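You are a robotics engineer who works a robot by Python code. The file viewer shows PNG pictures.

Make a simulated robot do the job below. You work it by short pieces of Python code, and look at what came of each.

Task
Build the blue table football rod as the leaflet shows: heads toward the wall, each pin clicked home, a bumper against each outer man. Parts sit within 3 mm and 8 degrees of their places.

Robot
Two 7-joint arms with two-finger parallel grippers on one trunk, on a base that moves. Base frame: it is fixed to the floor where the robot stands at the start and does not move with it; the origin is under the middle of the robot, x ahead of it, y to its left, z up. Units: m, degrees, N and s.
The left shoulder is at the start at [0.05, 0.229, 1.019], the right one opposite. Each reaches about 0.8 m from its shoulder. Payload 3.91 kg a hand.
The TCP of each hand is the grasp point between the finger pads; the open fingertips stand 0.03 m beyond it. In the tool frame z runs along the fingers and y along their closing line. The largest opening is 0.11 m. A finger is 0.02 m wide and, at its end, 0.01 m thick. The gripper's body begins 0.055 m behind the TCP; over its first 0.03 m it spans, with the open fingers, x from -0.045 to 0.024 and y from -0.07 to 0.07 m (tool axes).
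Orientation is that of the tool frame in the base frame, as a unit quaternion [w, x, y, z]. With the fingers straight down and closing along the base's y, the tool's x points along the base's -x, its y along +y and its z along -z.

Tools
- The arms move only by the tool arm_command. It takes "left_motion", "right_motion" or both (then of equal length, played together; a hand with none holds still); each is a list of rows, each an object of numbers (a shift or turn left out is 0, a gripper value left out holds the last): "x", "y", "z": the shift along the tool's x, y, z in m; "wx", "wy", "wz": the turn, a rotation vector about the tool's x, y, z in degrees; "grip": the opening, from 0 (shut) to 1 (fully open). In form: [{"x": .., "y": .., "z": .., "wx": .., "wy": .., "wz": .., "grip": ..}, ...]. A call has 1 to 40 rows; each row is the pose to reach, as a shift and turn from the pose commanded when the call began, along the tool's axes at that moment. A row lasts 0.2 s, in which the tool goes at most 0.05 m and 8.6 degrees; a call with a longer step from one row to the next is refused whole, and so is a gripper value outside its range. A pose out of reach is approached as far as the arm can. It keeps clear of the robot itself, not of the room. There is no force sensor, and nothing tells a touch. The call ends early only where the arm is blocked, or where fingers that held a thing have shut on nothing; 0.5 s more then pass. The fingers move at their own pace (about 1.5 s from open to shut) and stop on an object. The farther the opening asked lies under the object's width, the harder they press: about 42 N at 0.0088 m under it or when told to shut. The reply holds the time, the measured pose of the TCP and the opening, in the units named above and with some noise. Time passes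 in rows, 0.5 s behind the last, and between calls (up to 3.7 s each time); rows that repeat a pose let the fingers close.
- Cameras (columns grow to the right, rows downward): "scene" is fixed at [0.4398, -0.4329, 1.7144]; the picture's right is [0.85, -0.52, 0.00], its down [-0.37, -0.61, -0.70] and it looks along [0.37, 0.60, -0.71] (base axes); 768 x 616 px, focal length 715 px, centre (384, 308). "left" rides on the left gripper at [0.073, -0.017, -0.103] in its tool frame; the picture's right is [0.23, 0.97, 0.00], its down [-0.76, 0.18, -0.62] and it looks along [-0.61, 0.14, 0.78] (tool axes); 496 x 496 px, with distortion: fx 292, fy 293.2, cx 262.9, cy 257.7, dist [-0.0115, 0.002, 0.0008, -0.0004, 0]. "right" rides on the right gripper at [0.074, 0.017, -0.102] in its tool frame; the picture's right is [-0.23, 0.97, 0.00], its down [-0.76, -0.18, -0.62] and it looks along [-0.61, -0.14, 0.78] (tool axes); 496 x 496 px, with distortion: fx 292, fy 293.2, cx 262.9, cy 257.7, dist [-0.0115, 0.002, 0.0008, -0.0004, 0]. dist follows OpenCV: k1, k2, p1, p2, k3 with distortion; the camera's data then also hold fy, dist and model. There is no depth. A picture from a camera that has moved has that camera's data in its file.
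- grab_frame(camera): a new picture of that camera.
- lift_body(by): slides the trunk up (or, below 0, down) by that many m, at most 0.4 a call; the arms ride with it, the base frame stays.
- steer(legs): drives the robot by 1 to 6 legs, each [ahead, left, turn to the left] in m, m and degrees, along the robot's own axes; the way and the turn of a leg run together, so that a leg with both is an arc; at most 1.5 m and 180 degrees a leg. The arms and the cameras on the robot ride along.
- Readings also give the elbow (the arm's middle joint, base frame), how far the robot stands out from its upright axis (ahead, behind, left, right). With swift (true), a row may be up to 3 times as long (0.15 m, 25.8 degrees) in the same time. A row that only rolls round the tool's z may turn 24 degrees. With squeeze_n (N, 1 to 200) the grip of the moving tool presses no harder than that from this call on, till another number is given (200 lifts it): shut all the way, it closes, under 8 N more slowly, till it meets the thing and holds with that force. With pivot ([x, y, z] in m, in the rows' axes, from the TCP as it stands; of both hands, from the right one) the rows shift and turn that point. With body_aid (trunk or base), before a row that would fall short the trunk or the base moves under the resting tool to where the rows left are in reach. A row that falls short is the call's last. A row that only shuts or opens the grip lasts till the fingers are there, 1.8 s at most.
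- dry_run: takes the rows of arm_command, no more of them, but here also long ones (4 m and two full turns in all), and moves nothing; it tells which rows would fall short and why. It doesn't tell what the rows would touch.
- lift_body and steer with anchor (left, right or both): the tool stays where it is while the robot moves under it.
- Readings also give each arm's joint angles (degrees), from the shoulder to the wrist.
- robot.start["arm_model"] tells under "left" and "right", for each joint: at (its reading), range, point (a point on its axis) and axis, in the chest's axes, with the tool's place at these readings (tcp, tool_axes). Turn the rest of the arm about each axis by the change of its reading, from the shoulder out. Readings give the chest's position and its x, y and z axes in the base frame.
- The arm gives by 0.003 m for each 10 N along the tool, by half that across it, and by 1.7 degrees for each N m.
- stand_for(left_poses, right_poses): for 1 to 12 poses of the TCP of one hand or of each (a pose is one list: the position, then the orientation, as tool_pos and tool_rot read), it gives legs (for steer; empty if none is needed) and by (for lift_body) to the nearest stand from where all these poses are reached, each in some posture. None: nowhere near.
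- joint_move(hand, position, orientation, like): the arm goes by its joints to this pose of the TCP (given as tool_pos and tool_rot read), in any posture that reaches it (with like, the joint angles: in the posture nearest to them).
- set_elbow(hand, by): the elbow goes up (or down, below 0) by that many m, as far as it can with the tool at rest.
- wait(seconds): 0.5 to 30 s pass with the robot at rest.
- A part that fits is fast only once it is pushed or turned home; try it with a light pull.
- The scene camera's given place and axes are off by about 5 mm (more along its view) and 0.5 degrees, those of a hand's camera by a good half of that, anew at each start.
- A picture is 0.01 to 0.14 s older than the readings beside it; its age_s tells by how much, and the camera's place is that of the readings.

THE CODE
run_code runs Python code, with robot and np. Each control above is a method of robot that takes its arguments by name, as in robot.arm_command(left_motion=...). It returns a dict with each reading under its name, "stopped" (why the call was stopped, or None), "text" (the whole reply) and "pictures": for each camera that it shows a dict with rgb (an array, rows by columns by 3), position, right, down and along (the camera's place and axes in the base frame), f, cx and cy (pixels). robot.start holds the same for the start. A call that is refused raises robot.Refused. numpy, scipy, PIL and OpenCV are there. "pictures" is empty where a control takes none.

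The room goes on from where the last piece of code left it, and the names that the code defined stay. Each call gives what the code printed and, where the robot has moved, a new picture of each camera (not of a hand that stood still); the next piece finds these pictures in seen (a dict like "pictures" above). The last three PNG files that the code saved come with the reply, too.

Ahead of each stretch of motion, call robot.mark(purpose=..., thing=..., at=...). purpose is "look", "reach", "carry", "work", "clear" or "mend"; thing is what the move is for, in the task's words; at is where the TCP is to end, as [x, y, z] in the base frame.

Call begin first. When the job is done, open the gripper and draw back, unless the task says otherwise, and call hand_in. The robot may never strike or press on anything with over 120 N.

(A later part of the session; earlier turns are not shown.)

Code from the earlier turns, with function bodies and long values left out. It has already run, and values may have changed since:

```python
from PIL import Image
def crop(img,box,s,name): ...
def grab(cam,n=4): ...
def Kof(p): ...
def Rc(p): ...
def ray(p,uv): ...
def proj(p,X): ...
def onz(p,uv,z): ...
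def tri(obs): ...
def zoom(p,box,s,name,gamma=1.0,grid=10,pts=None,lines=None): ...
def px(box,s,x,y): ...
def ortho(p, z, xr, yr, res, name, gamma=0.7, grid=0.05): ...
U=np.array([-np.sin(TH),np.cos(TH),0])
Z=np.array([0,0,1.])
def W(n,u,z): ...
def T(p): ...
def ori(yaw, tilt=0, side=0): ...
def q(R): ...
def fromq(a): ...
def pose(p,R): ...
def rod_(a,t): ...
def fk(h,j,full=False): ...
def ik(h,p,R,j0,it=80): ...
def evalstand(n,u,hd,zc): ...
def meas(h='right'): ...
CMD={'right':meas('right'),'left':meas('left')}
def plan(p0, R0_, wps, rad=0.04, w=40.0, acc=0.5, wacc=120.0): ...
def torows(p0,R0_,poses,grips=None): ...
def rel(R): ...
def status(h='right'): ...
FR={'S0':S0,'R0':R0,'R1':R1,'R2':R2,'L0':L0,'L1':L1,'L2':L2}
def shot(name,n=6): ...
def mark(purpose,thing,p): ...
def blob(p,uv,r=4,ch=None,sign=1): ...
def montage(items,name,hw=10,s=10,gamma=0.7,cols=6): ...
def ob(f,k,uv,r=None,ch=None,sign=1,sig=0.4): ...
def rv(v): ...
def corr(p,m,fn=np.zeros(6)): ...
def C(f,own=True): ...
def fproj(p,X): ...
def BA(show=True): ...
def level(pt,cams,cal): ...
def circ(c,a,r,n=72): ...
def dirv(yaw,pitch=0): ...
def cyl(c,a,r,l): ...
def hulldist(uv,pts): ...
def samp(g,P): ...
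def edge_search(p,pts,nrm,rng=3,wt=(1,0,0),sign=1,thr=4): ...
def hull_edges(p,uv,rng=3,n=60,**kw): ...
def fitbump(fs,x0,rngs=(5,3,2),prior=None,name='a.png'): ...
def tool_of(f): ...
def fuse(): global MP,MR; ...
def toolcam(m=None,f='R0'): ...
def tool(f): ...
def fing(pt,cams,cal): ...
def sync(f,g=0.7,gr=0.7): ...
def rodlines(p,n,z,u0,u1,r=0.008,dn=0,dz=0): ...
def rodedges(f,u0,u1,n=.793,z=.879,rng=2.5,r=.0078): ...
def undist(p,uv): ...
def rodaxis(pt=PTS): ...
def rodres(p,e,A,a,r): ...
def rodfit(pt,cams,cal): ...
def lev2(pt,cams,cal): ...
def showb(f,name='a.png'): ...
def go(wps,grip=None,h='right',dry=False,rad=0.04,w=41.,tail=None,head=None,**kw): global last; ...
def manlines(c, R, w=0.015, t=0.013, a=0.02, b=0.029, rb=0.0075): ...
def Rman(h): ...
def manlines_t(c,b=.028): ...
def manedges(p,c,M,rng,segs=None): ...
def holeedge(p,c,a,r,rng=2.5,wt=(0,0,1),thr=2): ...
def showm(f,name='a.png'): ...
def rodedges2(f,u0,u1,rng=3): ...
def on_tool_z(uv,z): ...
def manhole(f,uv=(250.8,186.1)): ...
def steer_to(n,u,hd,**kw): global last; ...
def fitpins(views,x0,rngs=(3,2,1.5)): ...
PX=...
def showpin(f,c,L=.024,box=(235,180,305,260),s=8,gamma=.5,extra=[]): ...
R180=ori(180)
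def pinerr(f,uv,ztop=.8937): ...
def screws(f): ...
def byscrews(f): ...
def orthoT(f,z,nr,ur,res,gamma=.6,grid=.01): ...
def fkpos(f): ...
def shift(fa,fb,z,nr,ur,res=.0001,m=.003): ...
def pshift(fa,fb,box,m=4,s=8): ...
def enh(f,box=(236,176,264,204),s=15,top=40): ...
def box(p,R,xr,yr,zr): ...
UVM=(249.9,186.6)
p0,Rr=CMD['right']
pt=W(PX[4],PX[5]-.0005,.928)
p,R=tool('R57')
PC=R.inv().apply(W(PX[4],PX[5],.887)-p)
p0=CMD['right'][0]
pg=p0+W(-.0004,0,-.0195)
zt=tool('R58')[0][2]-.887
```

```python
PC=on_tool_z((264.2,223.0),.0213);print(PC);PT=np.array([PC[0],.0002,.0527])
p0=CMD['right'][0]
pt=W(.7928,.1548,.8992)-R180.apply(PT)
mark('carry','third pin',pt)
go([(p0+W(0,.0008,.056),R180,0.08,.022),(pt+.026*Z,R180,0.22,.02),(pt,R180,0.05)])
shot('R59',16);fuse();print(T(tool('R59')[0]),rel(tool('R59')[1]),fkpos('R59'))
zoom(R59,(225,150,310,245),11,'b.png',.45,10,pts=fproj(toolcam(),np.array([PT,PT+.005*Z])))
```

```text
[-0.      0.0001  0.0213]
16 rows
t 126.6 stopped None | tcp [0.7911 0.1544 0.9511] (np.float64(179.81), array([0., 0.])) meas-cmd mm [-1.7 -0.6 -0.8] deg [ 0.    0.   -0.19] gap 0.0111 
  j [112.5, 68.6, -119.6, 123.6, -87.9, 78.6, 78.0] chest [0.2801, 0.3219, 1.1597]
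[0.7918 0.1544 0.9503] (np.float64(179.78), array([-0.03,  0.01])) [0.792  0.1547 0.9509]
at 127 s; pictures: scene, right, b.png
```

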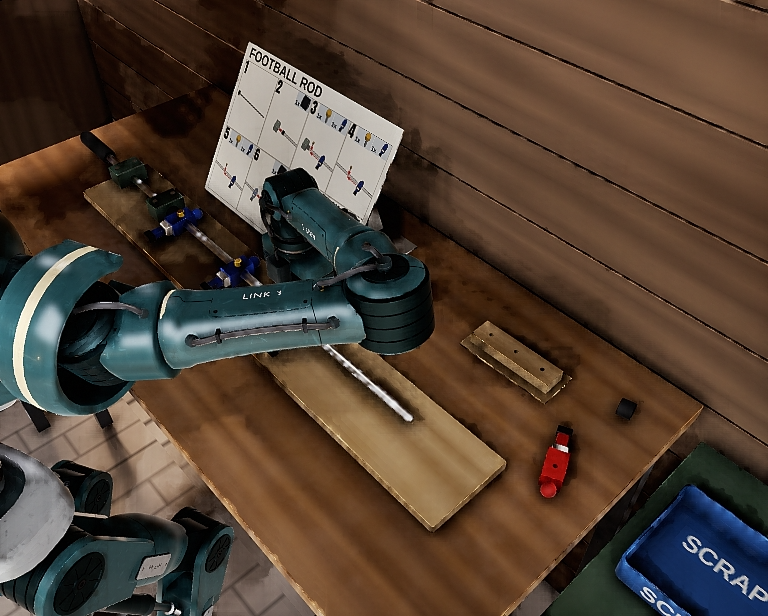

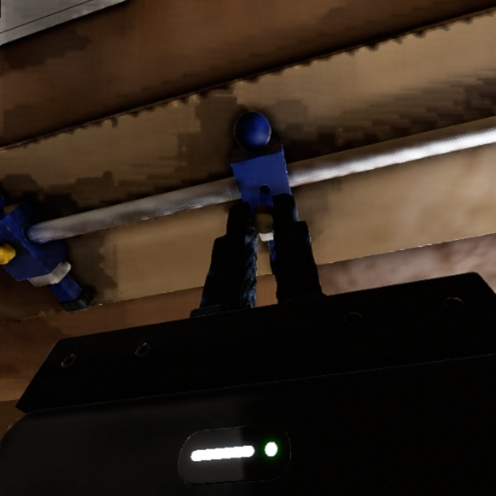

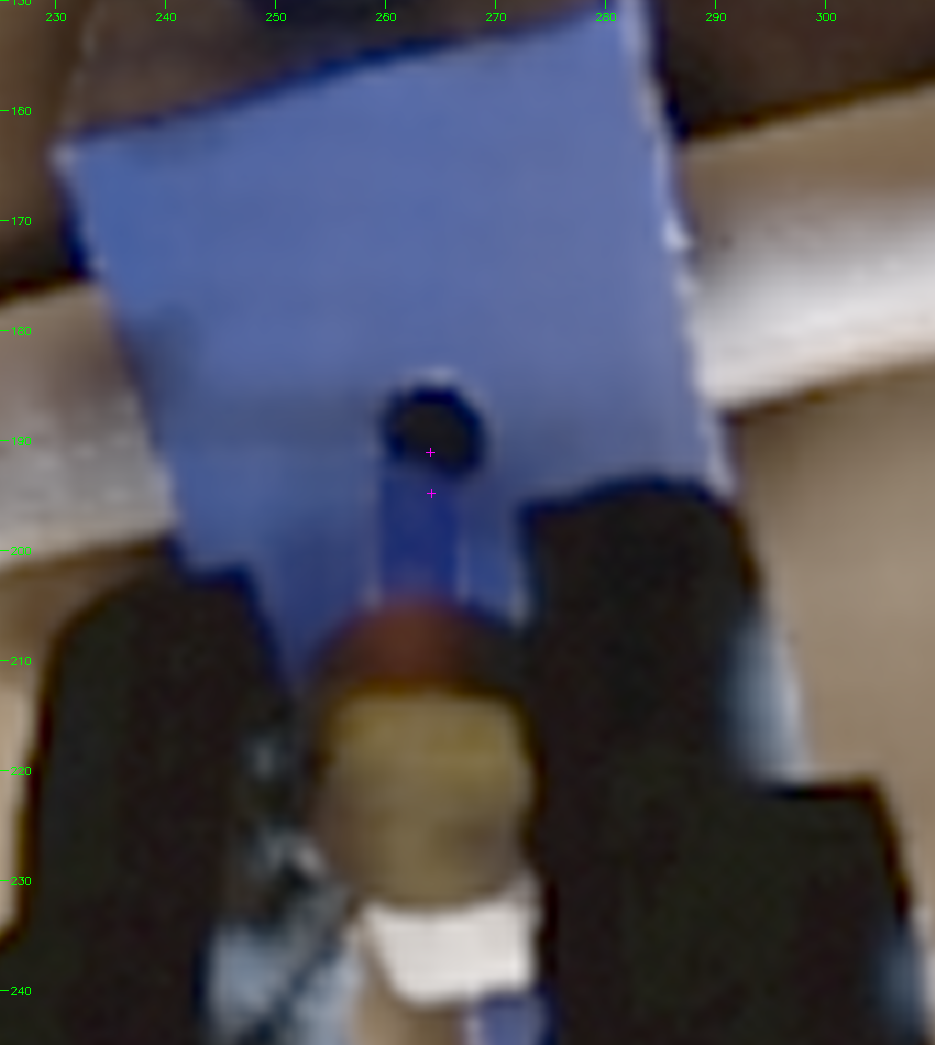

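```python
PT=on_tool_z((263.1,195),.0527);print(PT);e=pinerr('R59',(264.3,189.3))
pt=CMD['right'][0]+W(.0011,-.0005,-.002)
mark('work','third pin',pt)
go([(pt,R180,0.01)])
shot('R60',12);fuse();print(T(tool('R60')[0]),fkpos('R60'))
zoom(R60,(225,150,310,245),11,'b.png',.45,10,pts=fproj(toolcam(),np.array([PT,PT+.0023*Z])))
```

```text
[ 0.     -0.0004  0.0527]
tip [0.7917 0.1549 0.8976] hole [0.7933 0.1537 0.8937] need mm [ 1.58 -1.12 -3.86]
2 rows
t 127.1 stopped None | tcp [0.7935 0.1552 0.9497] (np.float64(179.68), array([0., 0.])) meas-cmd mm [-0.4  0.7 -0.2] deg [ 0.    0.   -0.32] gap 0.0111 
  j [112.3, 68.5, -119.6, 123.2, -88.0, 78.4, 77.7] chest [0.2801, 0.322, 1.1597]
[0.7936 0.155  0.9498] [0.794  0.1549 0.9499]
at 127 s; pictures: scene, b.png
```

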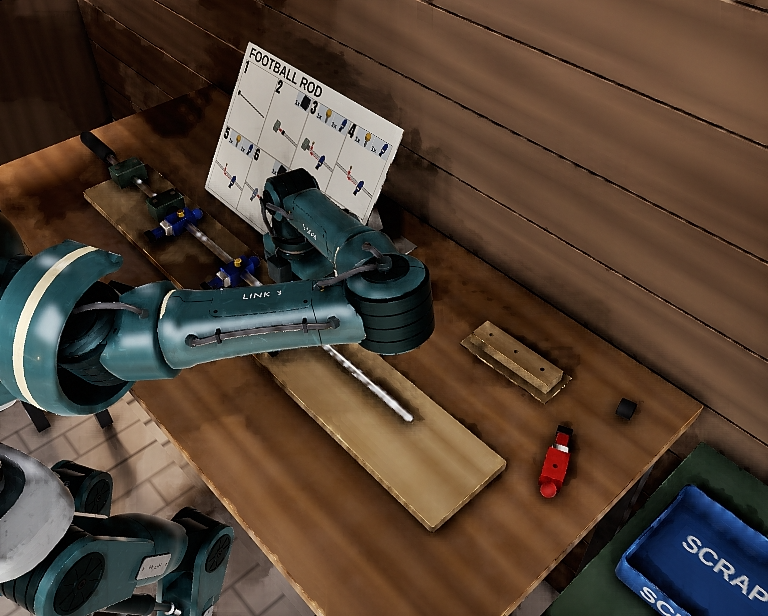

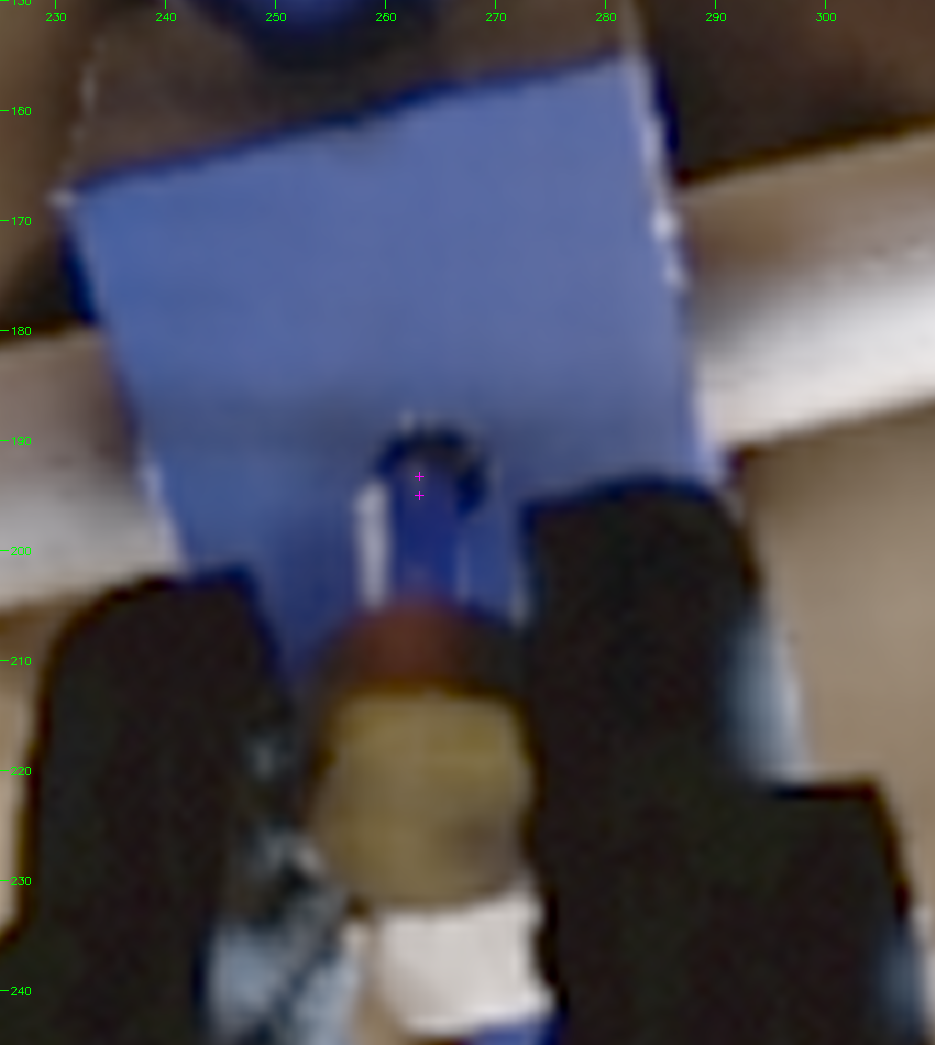

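```python
p0=CMD['right'][0]
pt=p0+W(-.0004,0,-.016)
mark('work','third pin',pt)
go([(p0+W(-.0004,0,-.002),R180,0.015,0),(pt,R180,0.018)])
shot('R61',12);fuse();print(T(tool('R61')[0]),fkpos('R61'))
Image.fromarray(np.hstack([zoom(FR[f],(225,150,295,245),9,None,.4,10,pts=fproj(toolcam(),np.array([PT,PC]))) for f in['R60','R61']])).save('b.png')
```

```text
5 rows
t 128.4 stopped None | tcp [0.7926 0.1538 0.9338] (np.float64(179.81), array([0., 0.])) meas-cmd mm [-0.9 -0.7 -0.1] deg [ 0.    0.   -0.19] gap 0.0111 
  j [110.2, 68.3, -120.3, 123.1, -90.0, 76.4, 78.1] chest [0.2798, 0.3219, 1.1597]
[0.7924 0.1544 0.9341] [0.793  0.1548 0.9351]
at 128 s; pictures: scene, right, b.png
```

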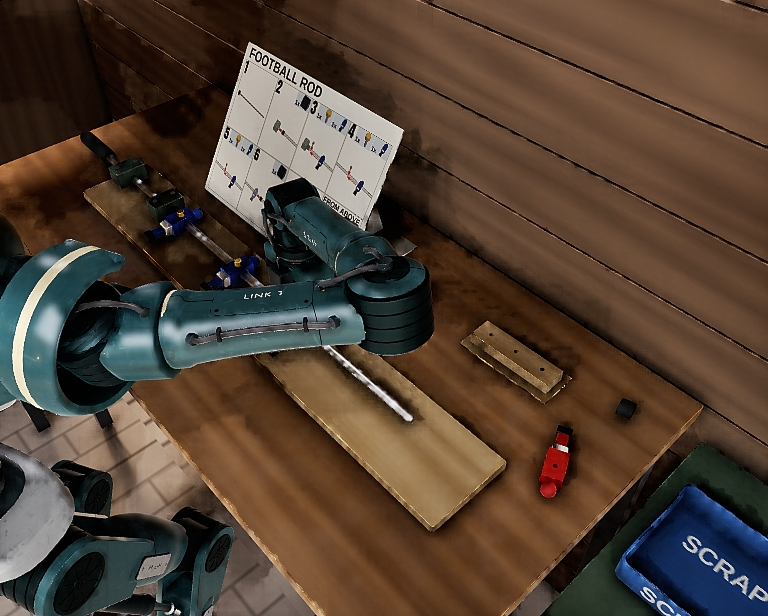

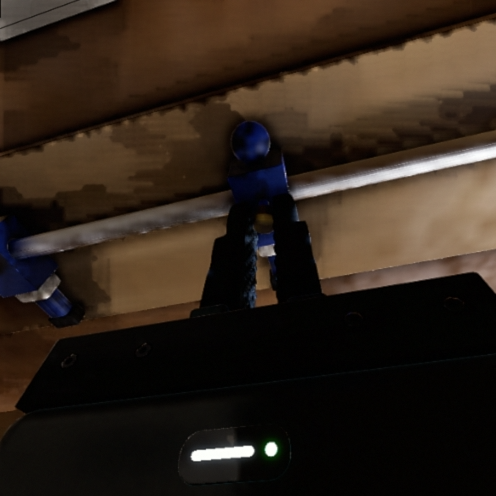

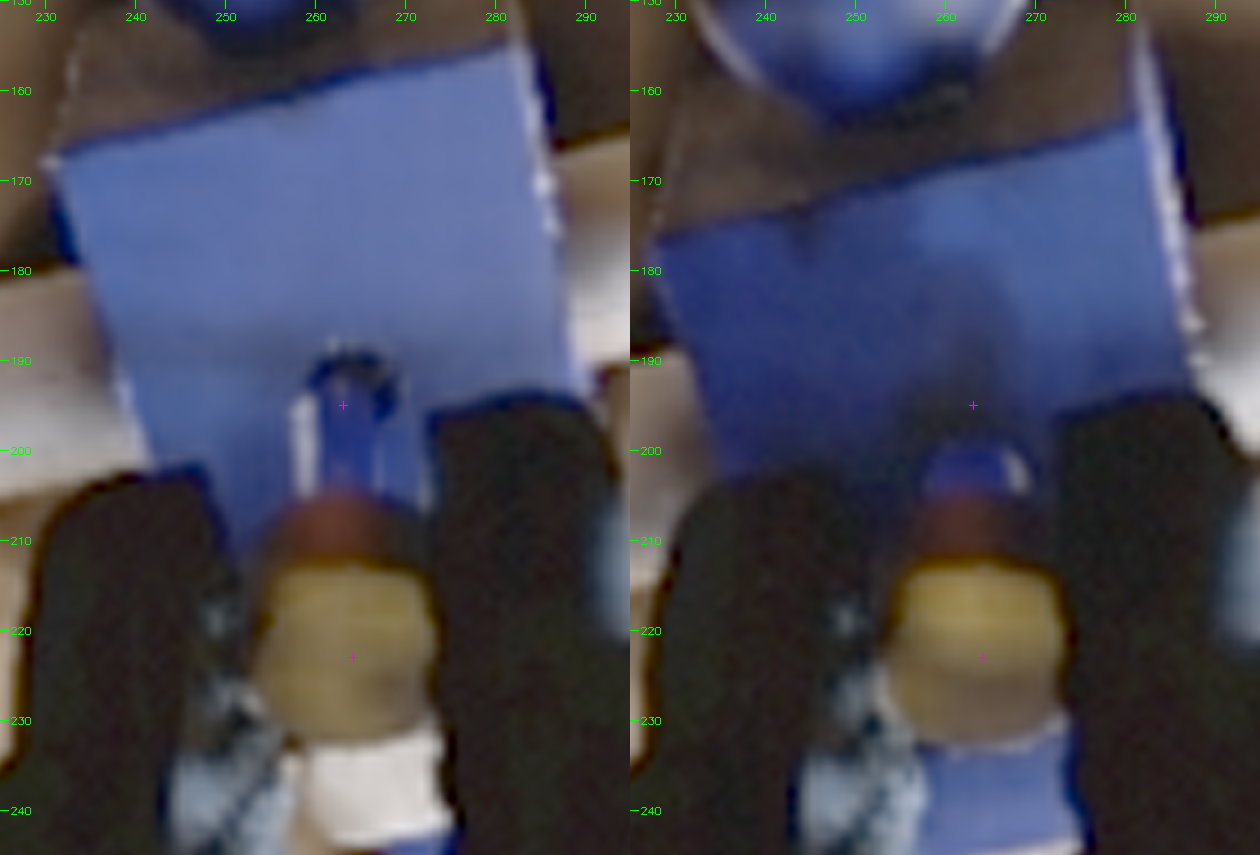

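```python
pt=CMD['right'][0].copy();pt[2]=.9158
mark('work','third pin',pt)
go([(pt,R180,0.02)])
shot('R62',12);fuse();print(T(tool('R62')[0]),fkpos('R62'))
Image.fromarray(np.hstack([zoom(FR[f],(225,150,295,245),9,None,.4,10,pts=fproj(toolcam(),np.array([PT,PC]))) for f in['R29','R62']])).save('b.png')
```

```text
5 rows
t 129.6 stopped None | tcp [0.7927 0.1559 0.9239] (np.float64(179.81), array([0., 0.])) meas-cmd mm [-0.8  1.4  8.1] deg [ 0.    0.   -0.19] gap 0.0111 
  j [108.5, 67.8, -120.6, 122.5, -91.3, 75.0, 78.2] chest [0.2788, 0.3229, 1.159]
[0.7924 0.1547 0.9244] [0.7938 0.1566 0.9245]
at 130 s; pictures: scene, right, b.png
```

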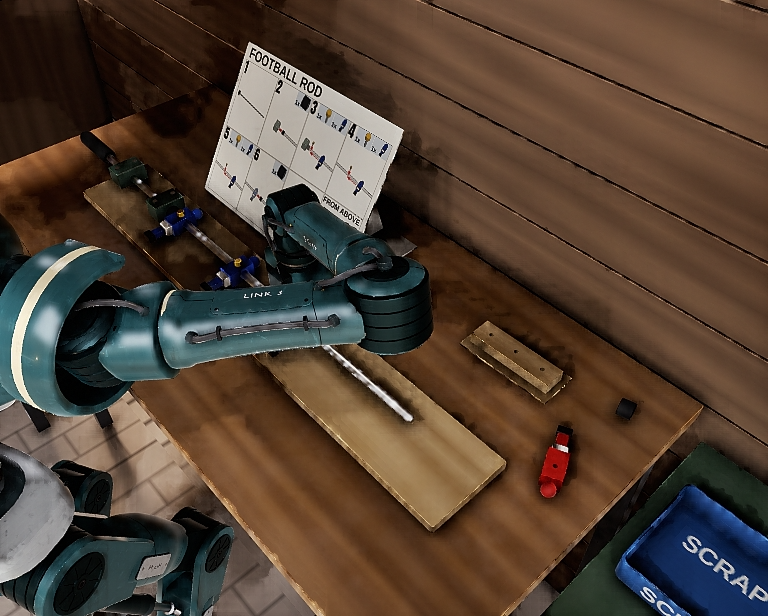

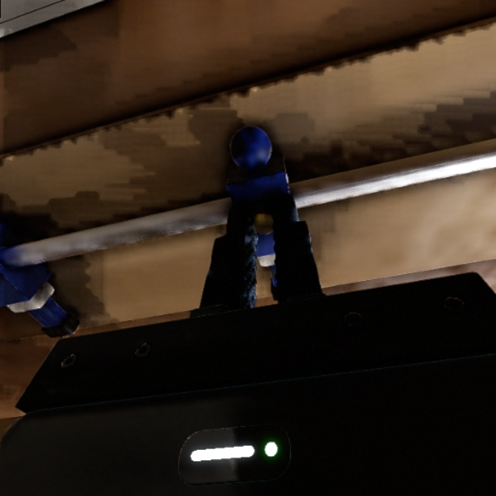

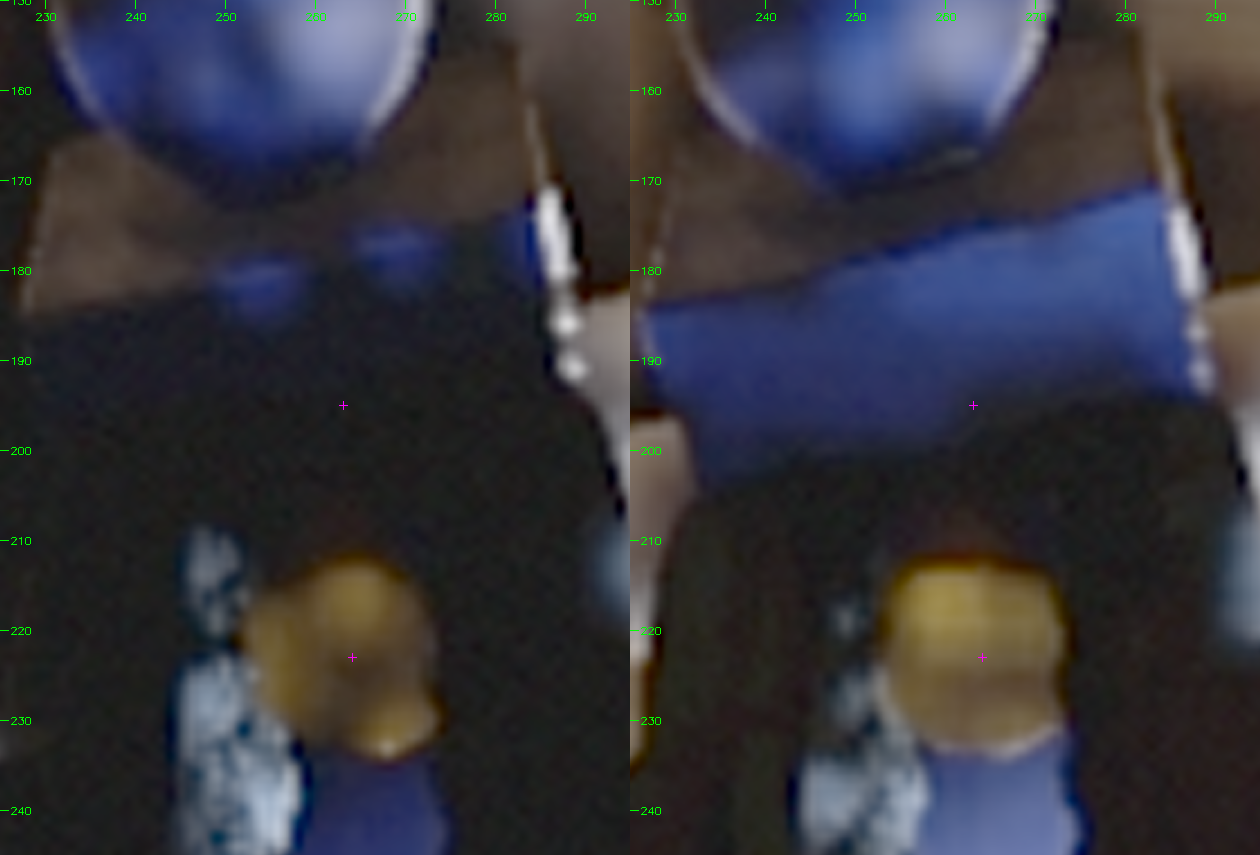

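```python
pt=CMD['right'][0].copy();pt[2]=.9283
mark('work','third pin',pt)
go([(pt,R180,0.025)])
shot('R63',12);fuse();print(T(tool('R63')[0]),fkpos('R63'),pshift('R62','R63',(228,125,290,192)),pshift('R62','R63',(5,270,75,340)),pshift('R62','R63',(252,212,272,238)))
Image.fromarray(np.hstack([zoom(FR[f],(225,150,295,245),9,None,.4,10,pts=fproj(toolcam(),np.array([PT,PC]))) for f in['R62','R63']])).save('b.png')
c0=T(onz(C('S0'),(626.2,408.7),0.8632));print(c0)
B2=fitbump(['S0','S1'],[*c0,-72,0.0128,0.022],prior=lambda x:np.array([(x[2]-.8632)/2e-4,(x[4]-.0128)/2e-4,(x[5]-.022)/2e-4]))
print(robot.stand_for(right_poses=[pose(W(B2[0],B2[1],.885),ori(B2[3])),pose(W(B2[0],B2[1],.93),ori(B2[3])),pose(W(.793,-.115,.903),ori(-90)),pose(W(.793,.13,.903),ori(-90))])['text'])
```

```text
3 rows
t 130.5 stopped None | tcp [0.7928 0.1559 0.9239] (np.float64(179.81), array([-0.11,  0.01])) meas-cmd mm [-0.7  1.4 -4.4] deg [ 0.01  0.11 -0.19] gap 0.0111 
  j [108.6, 68.1, -120.3, 123.0, -91.2, 75.4, 78.4] chest [0.2822, 0.3223, 1.1582]
[0.7925 0.1548 0.9244] [0.7943 0.1551 0.9243] (np.float64(-0.125), np.float64(0.0), 0.987) (np.float64(0.0), np.float64(0.0), 0.966) (np.float64(0.125), np.float64(-0.125), 0.977)
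[ 1.0492 -0.2782  0.8632]
[  1.0495  -0.2774   0.8632 -76.9266   0.0128   0.022 ] rms 0.11939253407922479
legs: [[-0.15, -0.3, 0.0], [0.0, 0.0, 15.0]]
by: 0.0
at 130 s; pictures: scene, b.png, a.png
```

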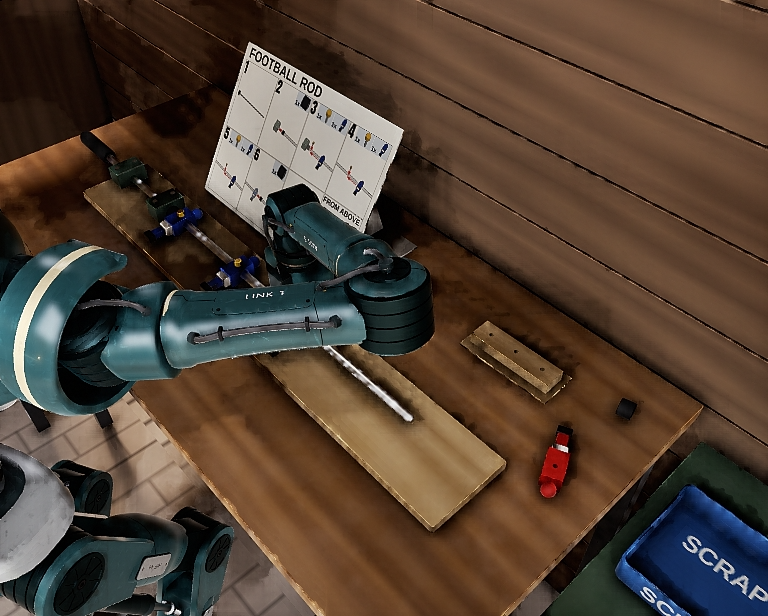

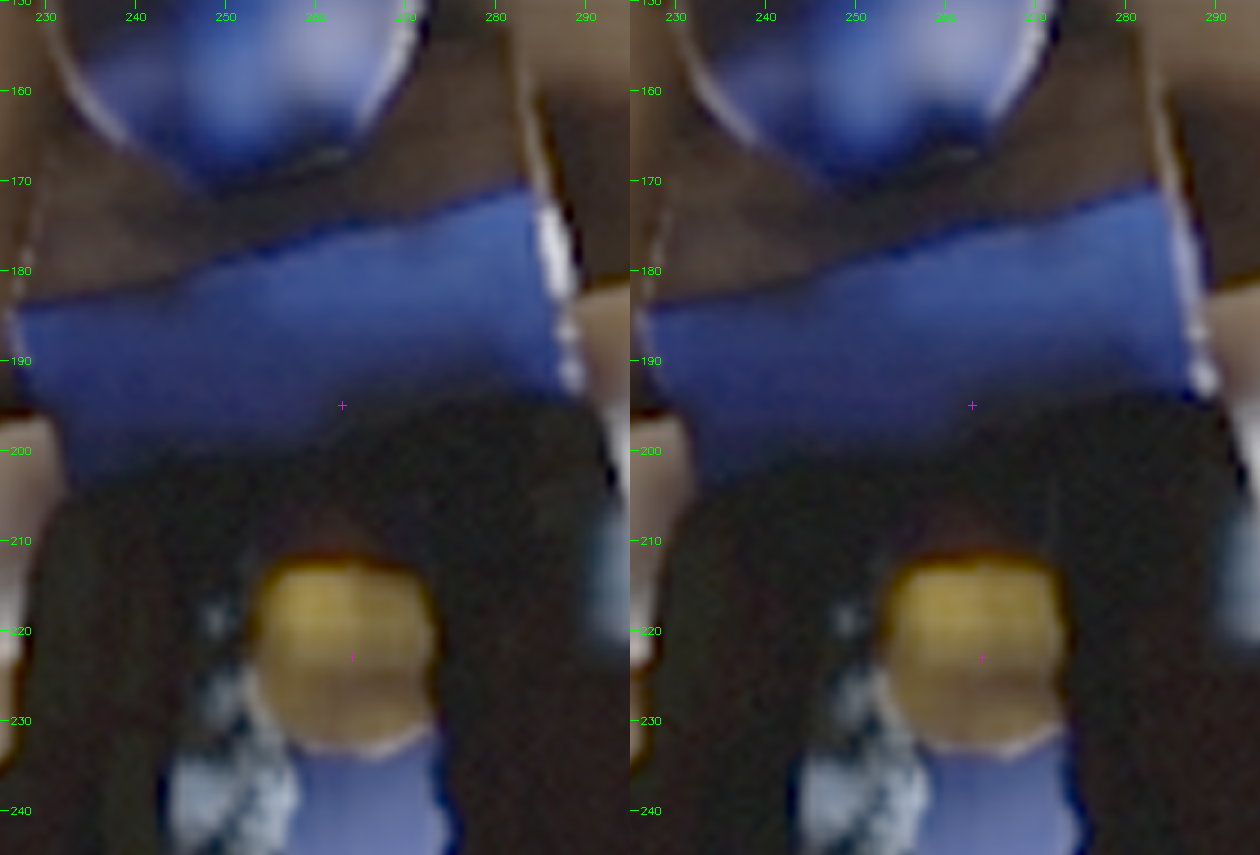

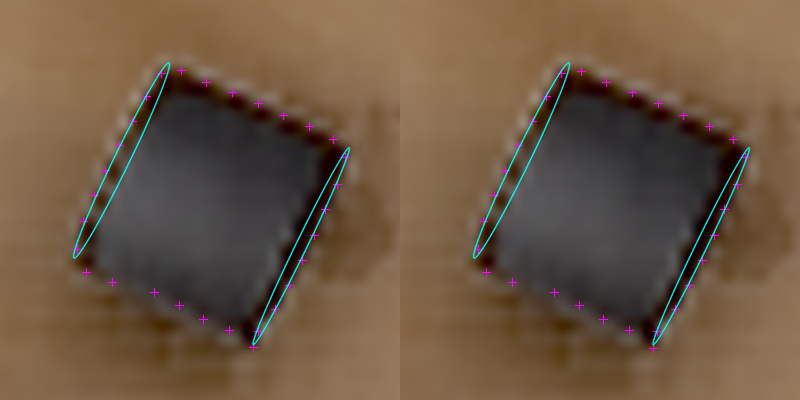

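```python
p0=CMD['right'][0]
mark('clear','third pin',p0+.04*Z)
go([],head=0.42)
shot('R64',8);fuse()
go([(p0+.04*Z,R180,0.12)])
shot('R65',8);fuse()
Rb=ori(B2[3]);pg=W(*B2[:3])-Rb.apply([0.0025,0,0.0215])
mark('reach','second bumper',pg)
steer_to(.33,.04,35)
shot('R66',8);fuse()
Image.fromarray(np.hstack([zoom(FR[f],(220,150,300,260),8,None,.45,10) for f in['R48','R64']])).save('b.png')
zoom(R65,(0,80,330,320),4,'a.png',.5,10)
```

```text
1 rows
t 131.2 stopped None | tcp [0.7917 0.1536 0.9294] (np.float64(179.81), array([-0.11,  0.01])) meas-cmd mm [-1.8 -0.9  1.1] deg [ 0.01  0.11 -0.19] gap 0.0464 
  j [108.9, 68.3, -120.1, 123.1, -90.9, 75.8, 78.3] chest [0.2805, 0.3225, 1.1601]
3 rows
t 132.3 stopped None | tcp [0.794  0.1534 0.9686] (np.float64(179.81), array([-0.11,  0.01])) meas-cmd mm [ 0.5 -1.1  0.3] deg [ 0.01  0.11 -0.19] gap 0.0464 
  j [114.5, 68.9, -118.4, 123.5, -85.6, 80.8, 77.3] chest [0.2806, 0.3226, 1.1603]
clock: 134.8
left_tool_pos: [0.3881, 0.5145, 1.3085]
left_tool_rot: [0.0, -0.392, 0.92, 0.0]
left_finger_gap: 0.1101
left_joint angles: [-12.0, 143.3, 46.6, 92.6, 145.3, -104.2, 39.1]
left_elbow: [0.1042, 0.4705, 1.4078]
right_tool_pos: [0.7783, 0.1676, 0.9676]
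right_tool_rot: [0.0, 0.983, 0.181, 0.0]
right_finger_gap: 0.0464
right_joint angles: [114.5, 68.9, -118.4, 123.5, -85.7, 80.8, 77.4]
right_elbow: [0.7993, -0.1271, 1.2035]
trunk travel left (down, up): [-0.379, 0.124]
robot x, y, heading: [0.3091, 0.1057, 46.2]
stands out: [0.453, 0.295, 0.477, 0.58]
chest position: [0.3138, 0.1052, 1.1605]
chest axes: [[0.6939, 0.72, 0.0], [-0.72, 0.6939, 0.0003], [0.0002, -0.0002, 1.0]]
t 134.8 stopped None | tcp [0.796  0.0146 0.9676] (np.float64(-170.23), array([0., 0.])) meas-cmd mm [ 4.  -4.8 -0.7] deg [ 0.    0.   -0.23] gap 0.0464 
  j [114.5, 68.9, -118.4, 123.5, -85.7, 80.8, 77.4] chest [0.3138, 0.1052, 1.1605]
at 135 s; pictures: scene, right, left, b.png, a.png
```

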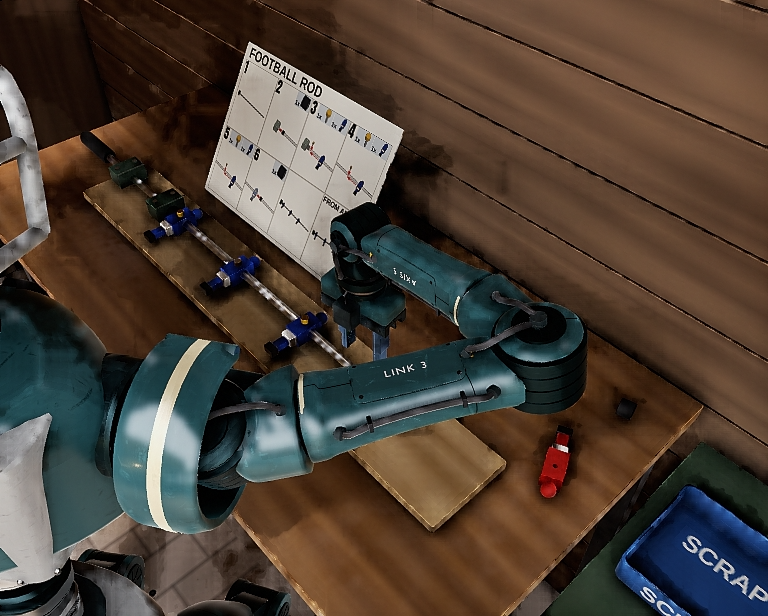

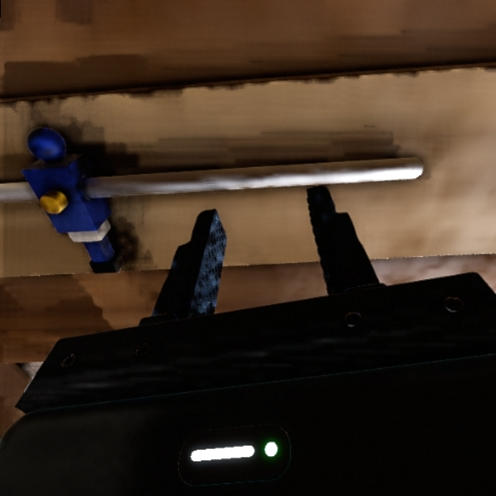

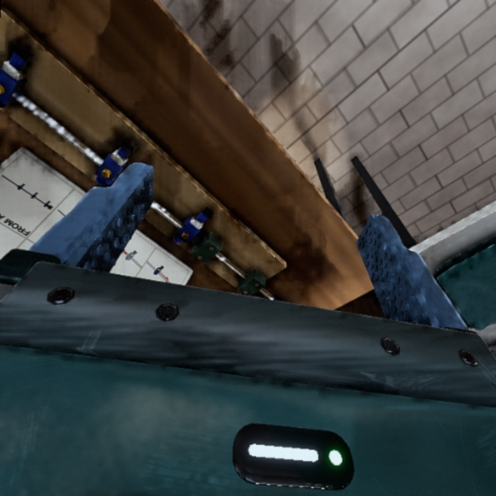

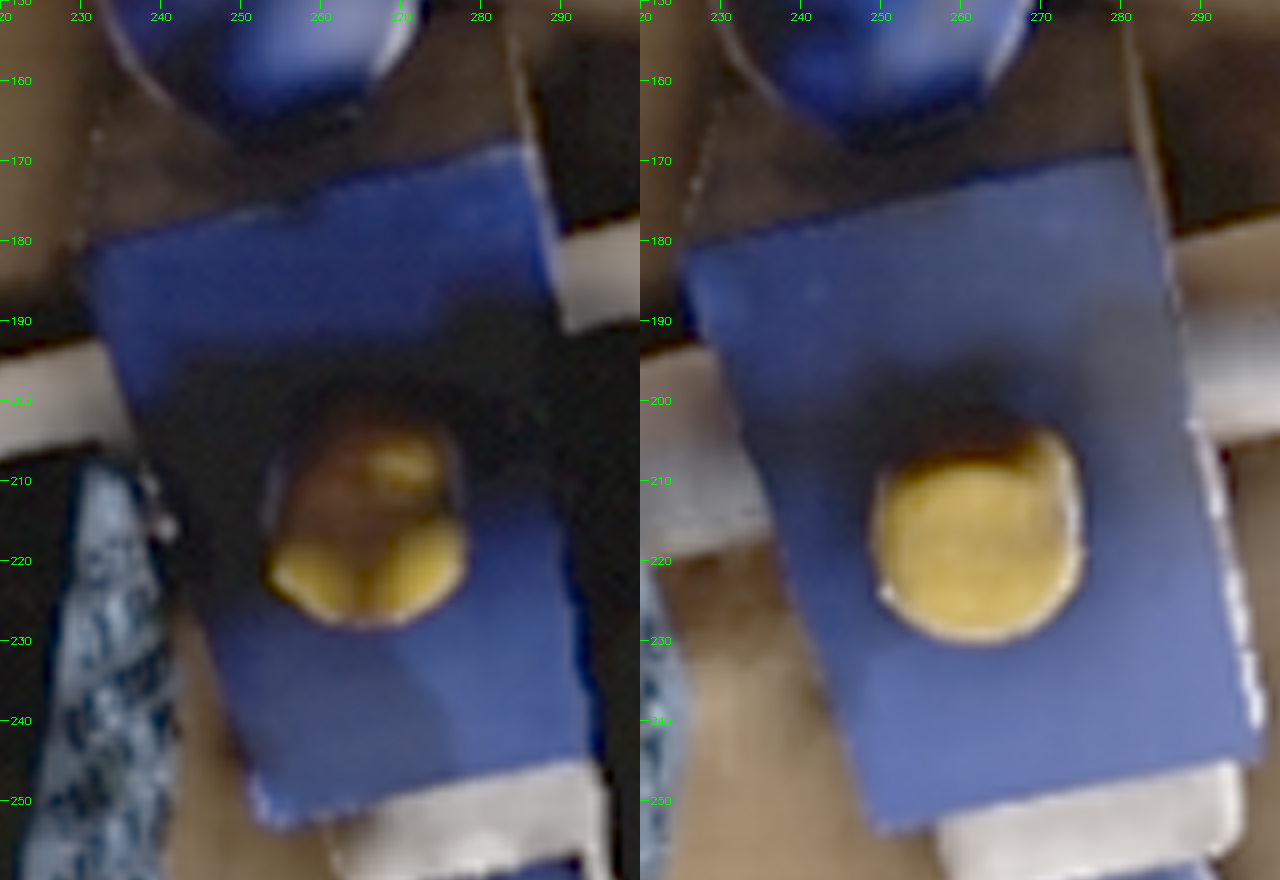

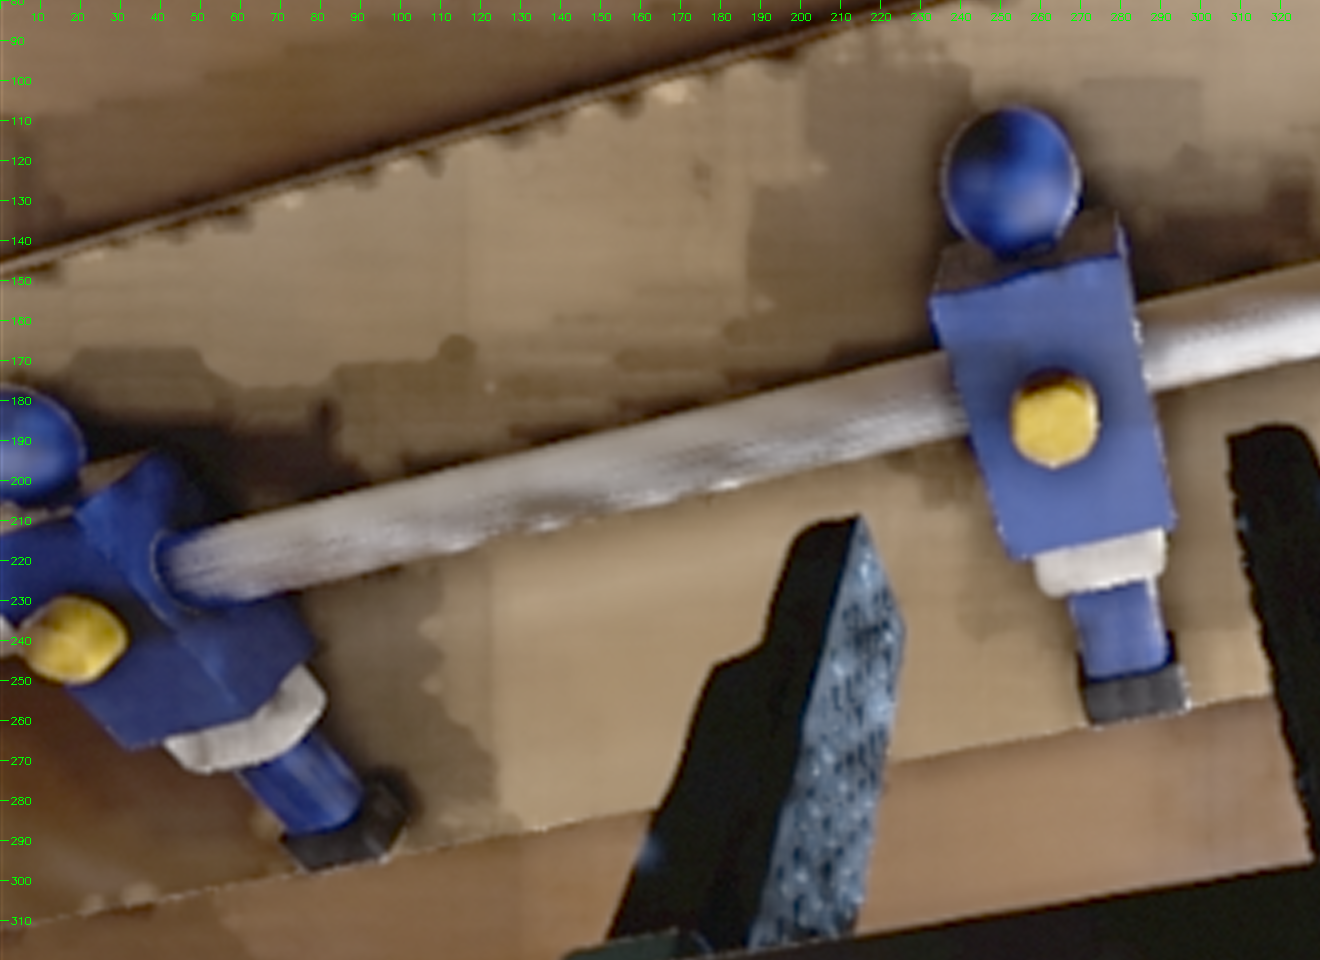

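```python
print(T(onz(C('R66'),(423,168),.8813)),T(onz(C('R66'),(54,202),.8985)))
sync('R66',0.95,0.5)
go([(pg+W(-.02,.02,.055),ori(B2[3]-5),0.22,.03),(pg+.032*Z,Rb,0.1)])
shot('R67');fuse();print(T(tool('R67')[0]),rel(tool('R67')[1]))
B2=fitbump(['R67','S0'],B2,prior=lambda x:np.array([(x[2]-.8632)/2e-4,(x[4]-.0128)/2e-4,(x[5]-.022)/2e-4]))
```

```text
[ 0.7929 -0.0925  0.8813] [0.7921 0.1556 0.8985]
sync mm [ 4.4 -3.9 -0.8] deg [ 0.    0.04 -0.27]
15 rows
t 138.3 stopped None | tcp [ 1.0503 -0.2808  0.9157] (np.float64(-76.86), array([ 0.  , -0.16])) meas-cmd mm [ 0.2 -0.9 -1. ] deg [-0.16 -0.    0.07] gap 0.0464 
  j [99.7, 72.8, -120.2, 46.8, -73.4, 76.9, -97.0] chest [0.3137, 0.1052, 1.1609]
[ 1.0498 -0.2804  0.916 ] (np.float64(-76.8), array([-0.  , -0.13]))
[  1.05    -0.277    0.8622 -76.4754   0.0129   0.022 ] rms 0.17151015072701625
at 138 s; pictures: scene, right, a.png
```

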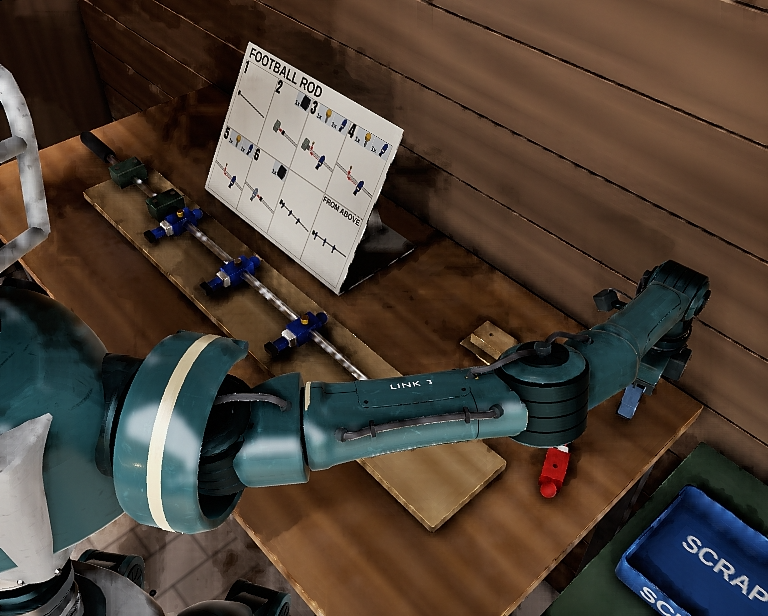

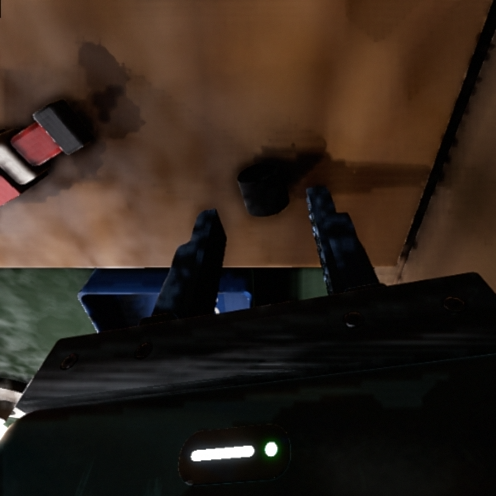

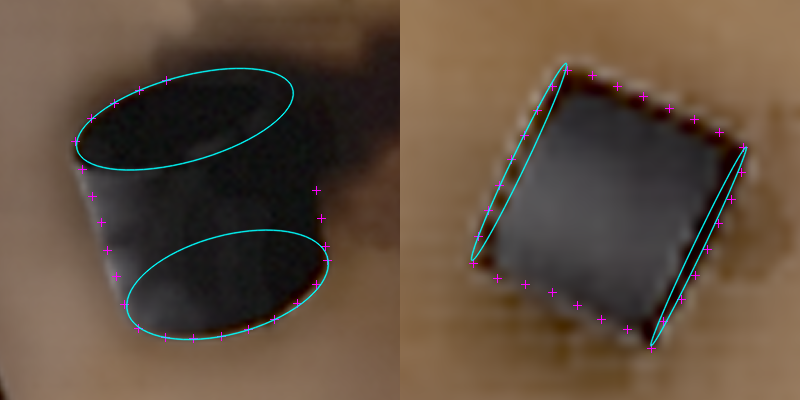

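```python
Rb=ori(B2[3]);pg=W(B2[0],B2[1],.8625)-Rb.apply([0.0028,0,0.022])
mark('reach','second bumper',pg)
go([(pg,Rb,0.08)],tail=0.0)
shot('R68',12);fuse();print(T(tool('R68')[0]),fkpos('R68'),fkpos('R5'))
BC=np.array([.0028,0,tool('R68')[0][2]-.8627])
Image.fromarray(np.hstack([zoom(FR[f],(220,170,300,265),8,None,0.4,10,lines=[fproj(toolcam(),c) for c in cyl(BC,np.array([1.,0,0]),.013,.022)]) for f in['R68','R5']])).save('a.png')
```

```text
4 rows
t 140.0 stopped None | tcp [ 1.0502 -0.2803  0.8825] (np.float64(-76.51), array([-0.16, -0.  ])) meas-cmd mm [-0.5 -0.6 -2. ] deg [-0.    0.16 -0.03] gap 0.0256 
  j [93.3, 71.0, -119.7, 44.1, -69.5, 72.8, -98.9] chest [0.3137, 0.1051, 1.1609]
[ 1.0499 -0.2808  0.8832] [ 1.05   -0.2798  0.885 ] [0.6498 0.0477 0.8838]
at 140 s; pictures: scene, right, a.png
```

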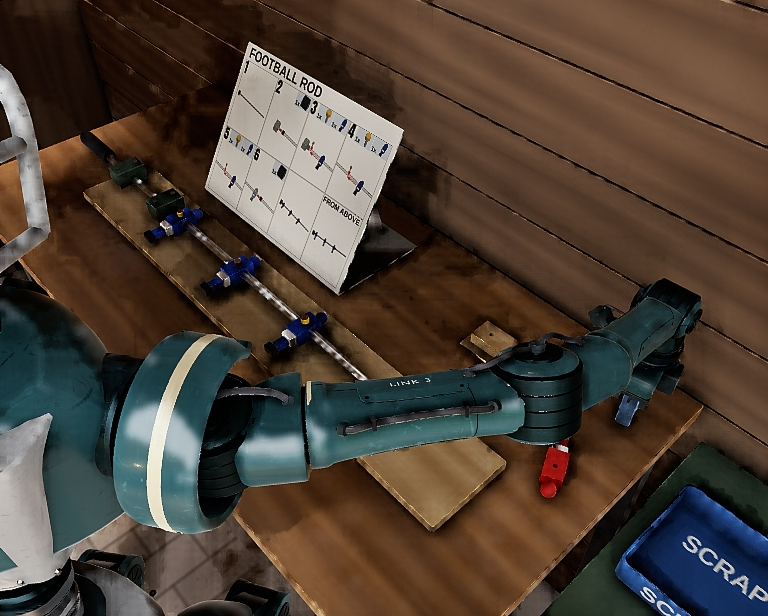

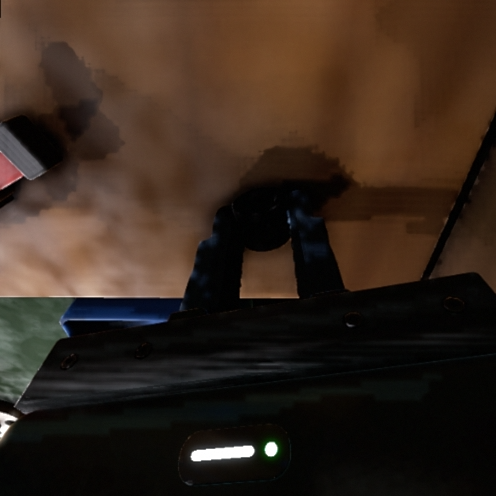

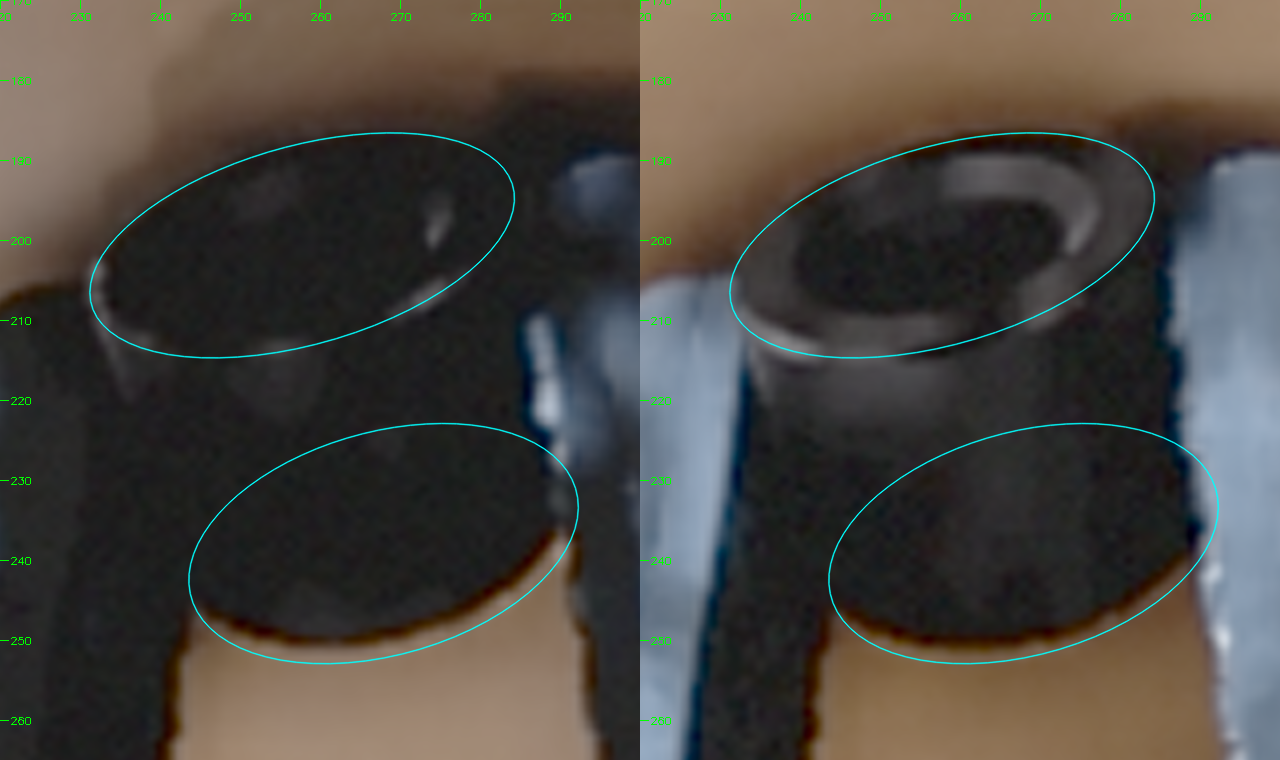

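```python
BC=np.array([.0033,0,.0211])
sync('R68',0.5,0.3)
pt=W(.7931,-.114,.9025);p0=CMD['right'][0]
mark('carry','second bumper',pt)
go([(p0+W(-.008,.004,.056),ori(-78),0.15),(pt+W(.004,-.003,.034),ori(-90),0.22),(pt,ori(-90),0.06)],rad=0.025)
shot('R69',10);fuse();print(T(tool('R69')[0]),rel(tool('R69')[1]),fkpos('R69'),fkpos('R7'),fkpos('R8'))
Image.fromarray(np.hstack([zoom(FR[f],(205,110,305,270),6.5,None,0.5,10,lines=[fproj(toolcam(),c) for c in cyl(BC,np.array([1.,0,0]),.013,.022)+[circ(BC+[.011+d,0,0],np.array([1.,0,0]),.007) for d in(0,.015,.03)]]) for f in['R69','R7']])).save('a.png')
```

```text
sync mm [-0.8 -1.  -1.3] deg [-0.06  0.18 -0.04]
13 rows
t 143.1 stopped None | tcp [ 0.7942 -0.1142  0.9036] (np.float64(-90.07), array([0., 0.])) meas-cmd mm [ 1.1 -0.2  1.1] deg [ 0.    0.   -0.07] gap 0.0256 
  j [108.2, 97.2, -121.2, 128.6, -100.0, 81.2, -22.3] chest [0.3137, 0.1051, 1.1604]
[ 0.7934 -0.1137  0.9035] (np.float64(-89.98), array([-0.03,  0.02])) [ 0.7935 -0.1136  0.9043] [ 0.7925 -0.1158  0.9019] [ 0.792  -0.0757  0.9025]
at 143 s; pictures: scene, right, a.png
```

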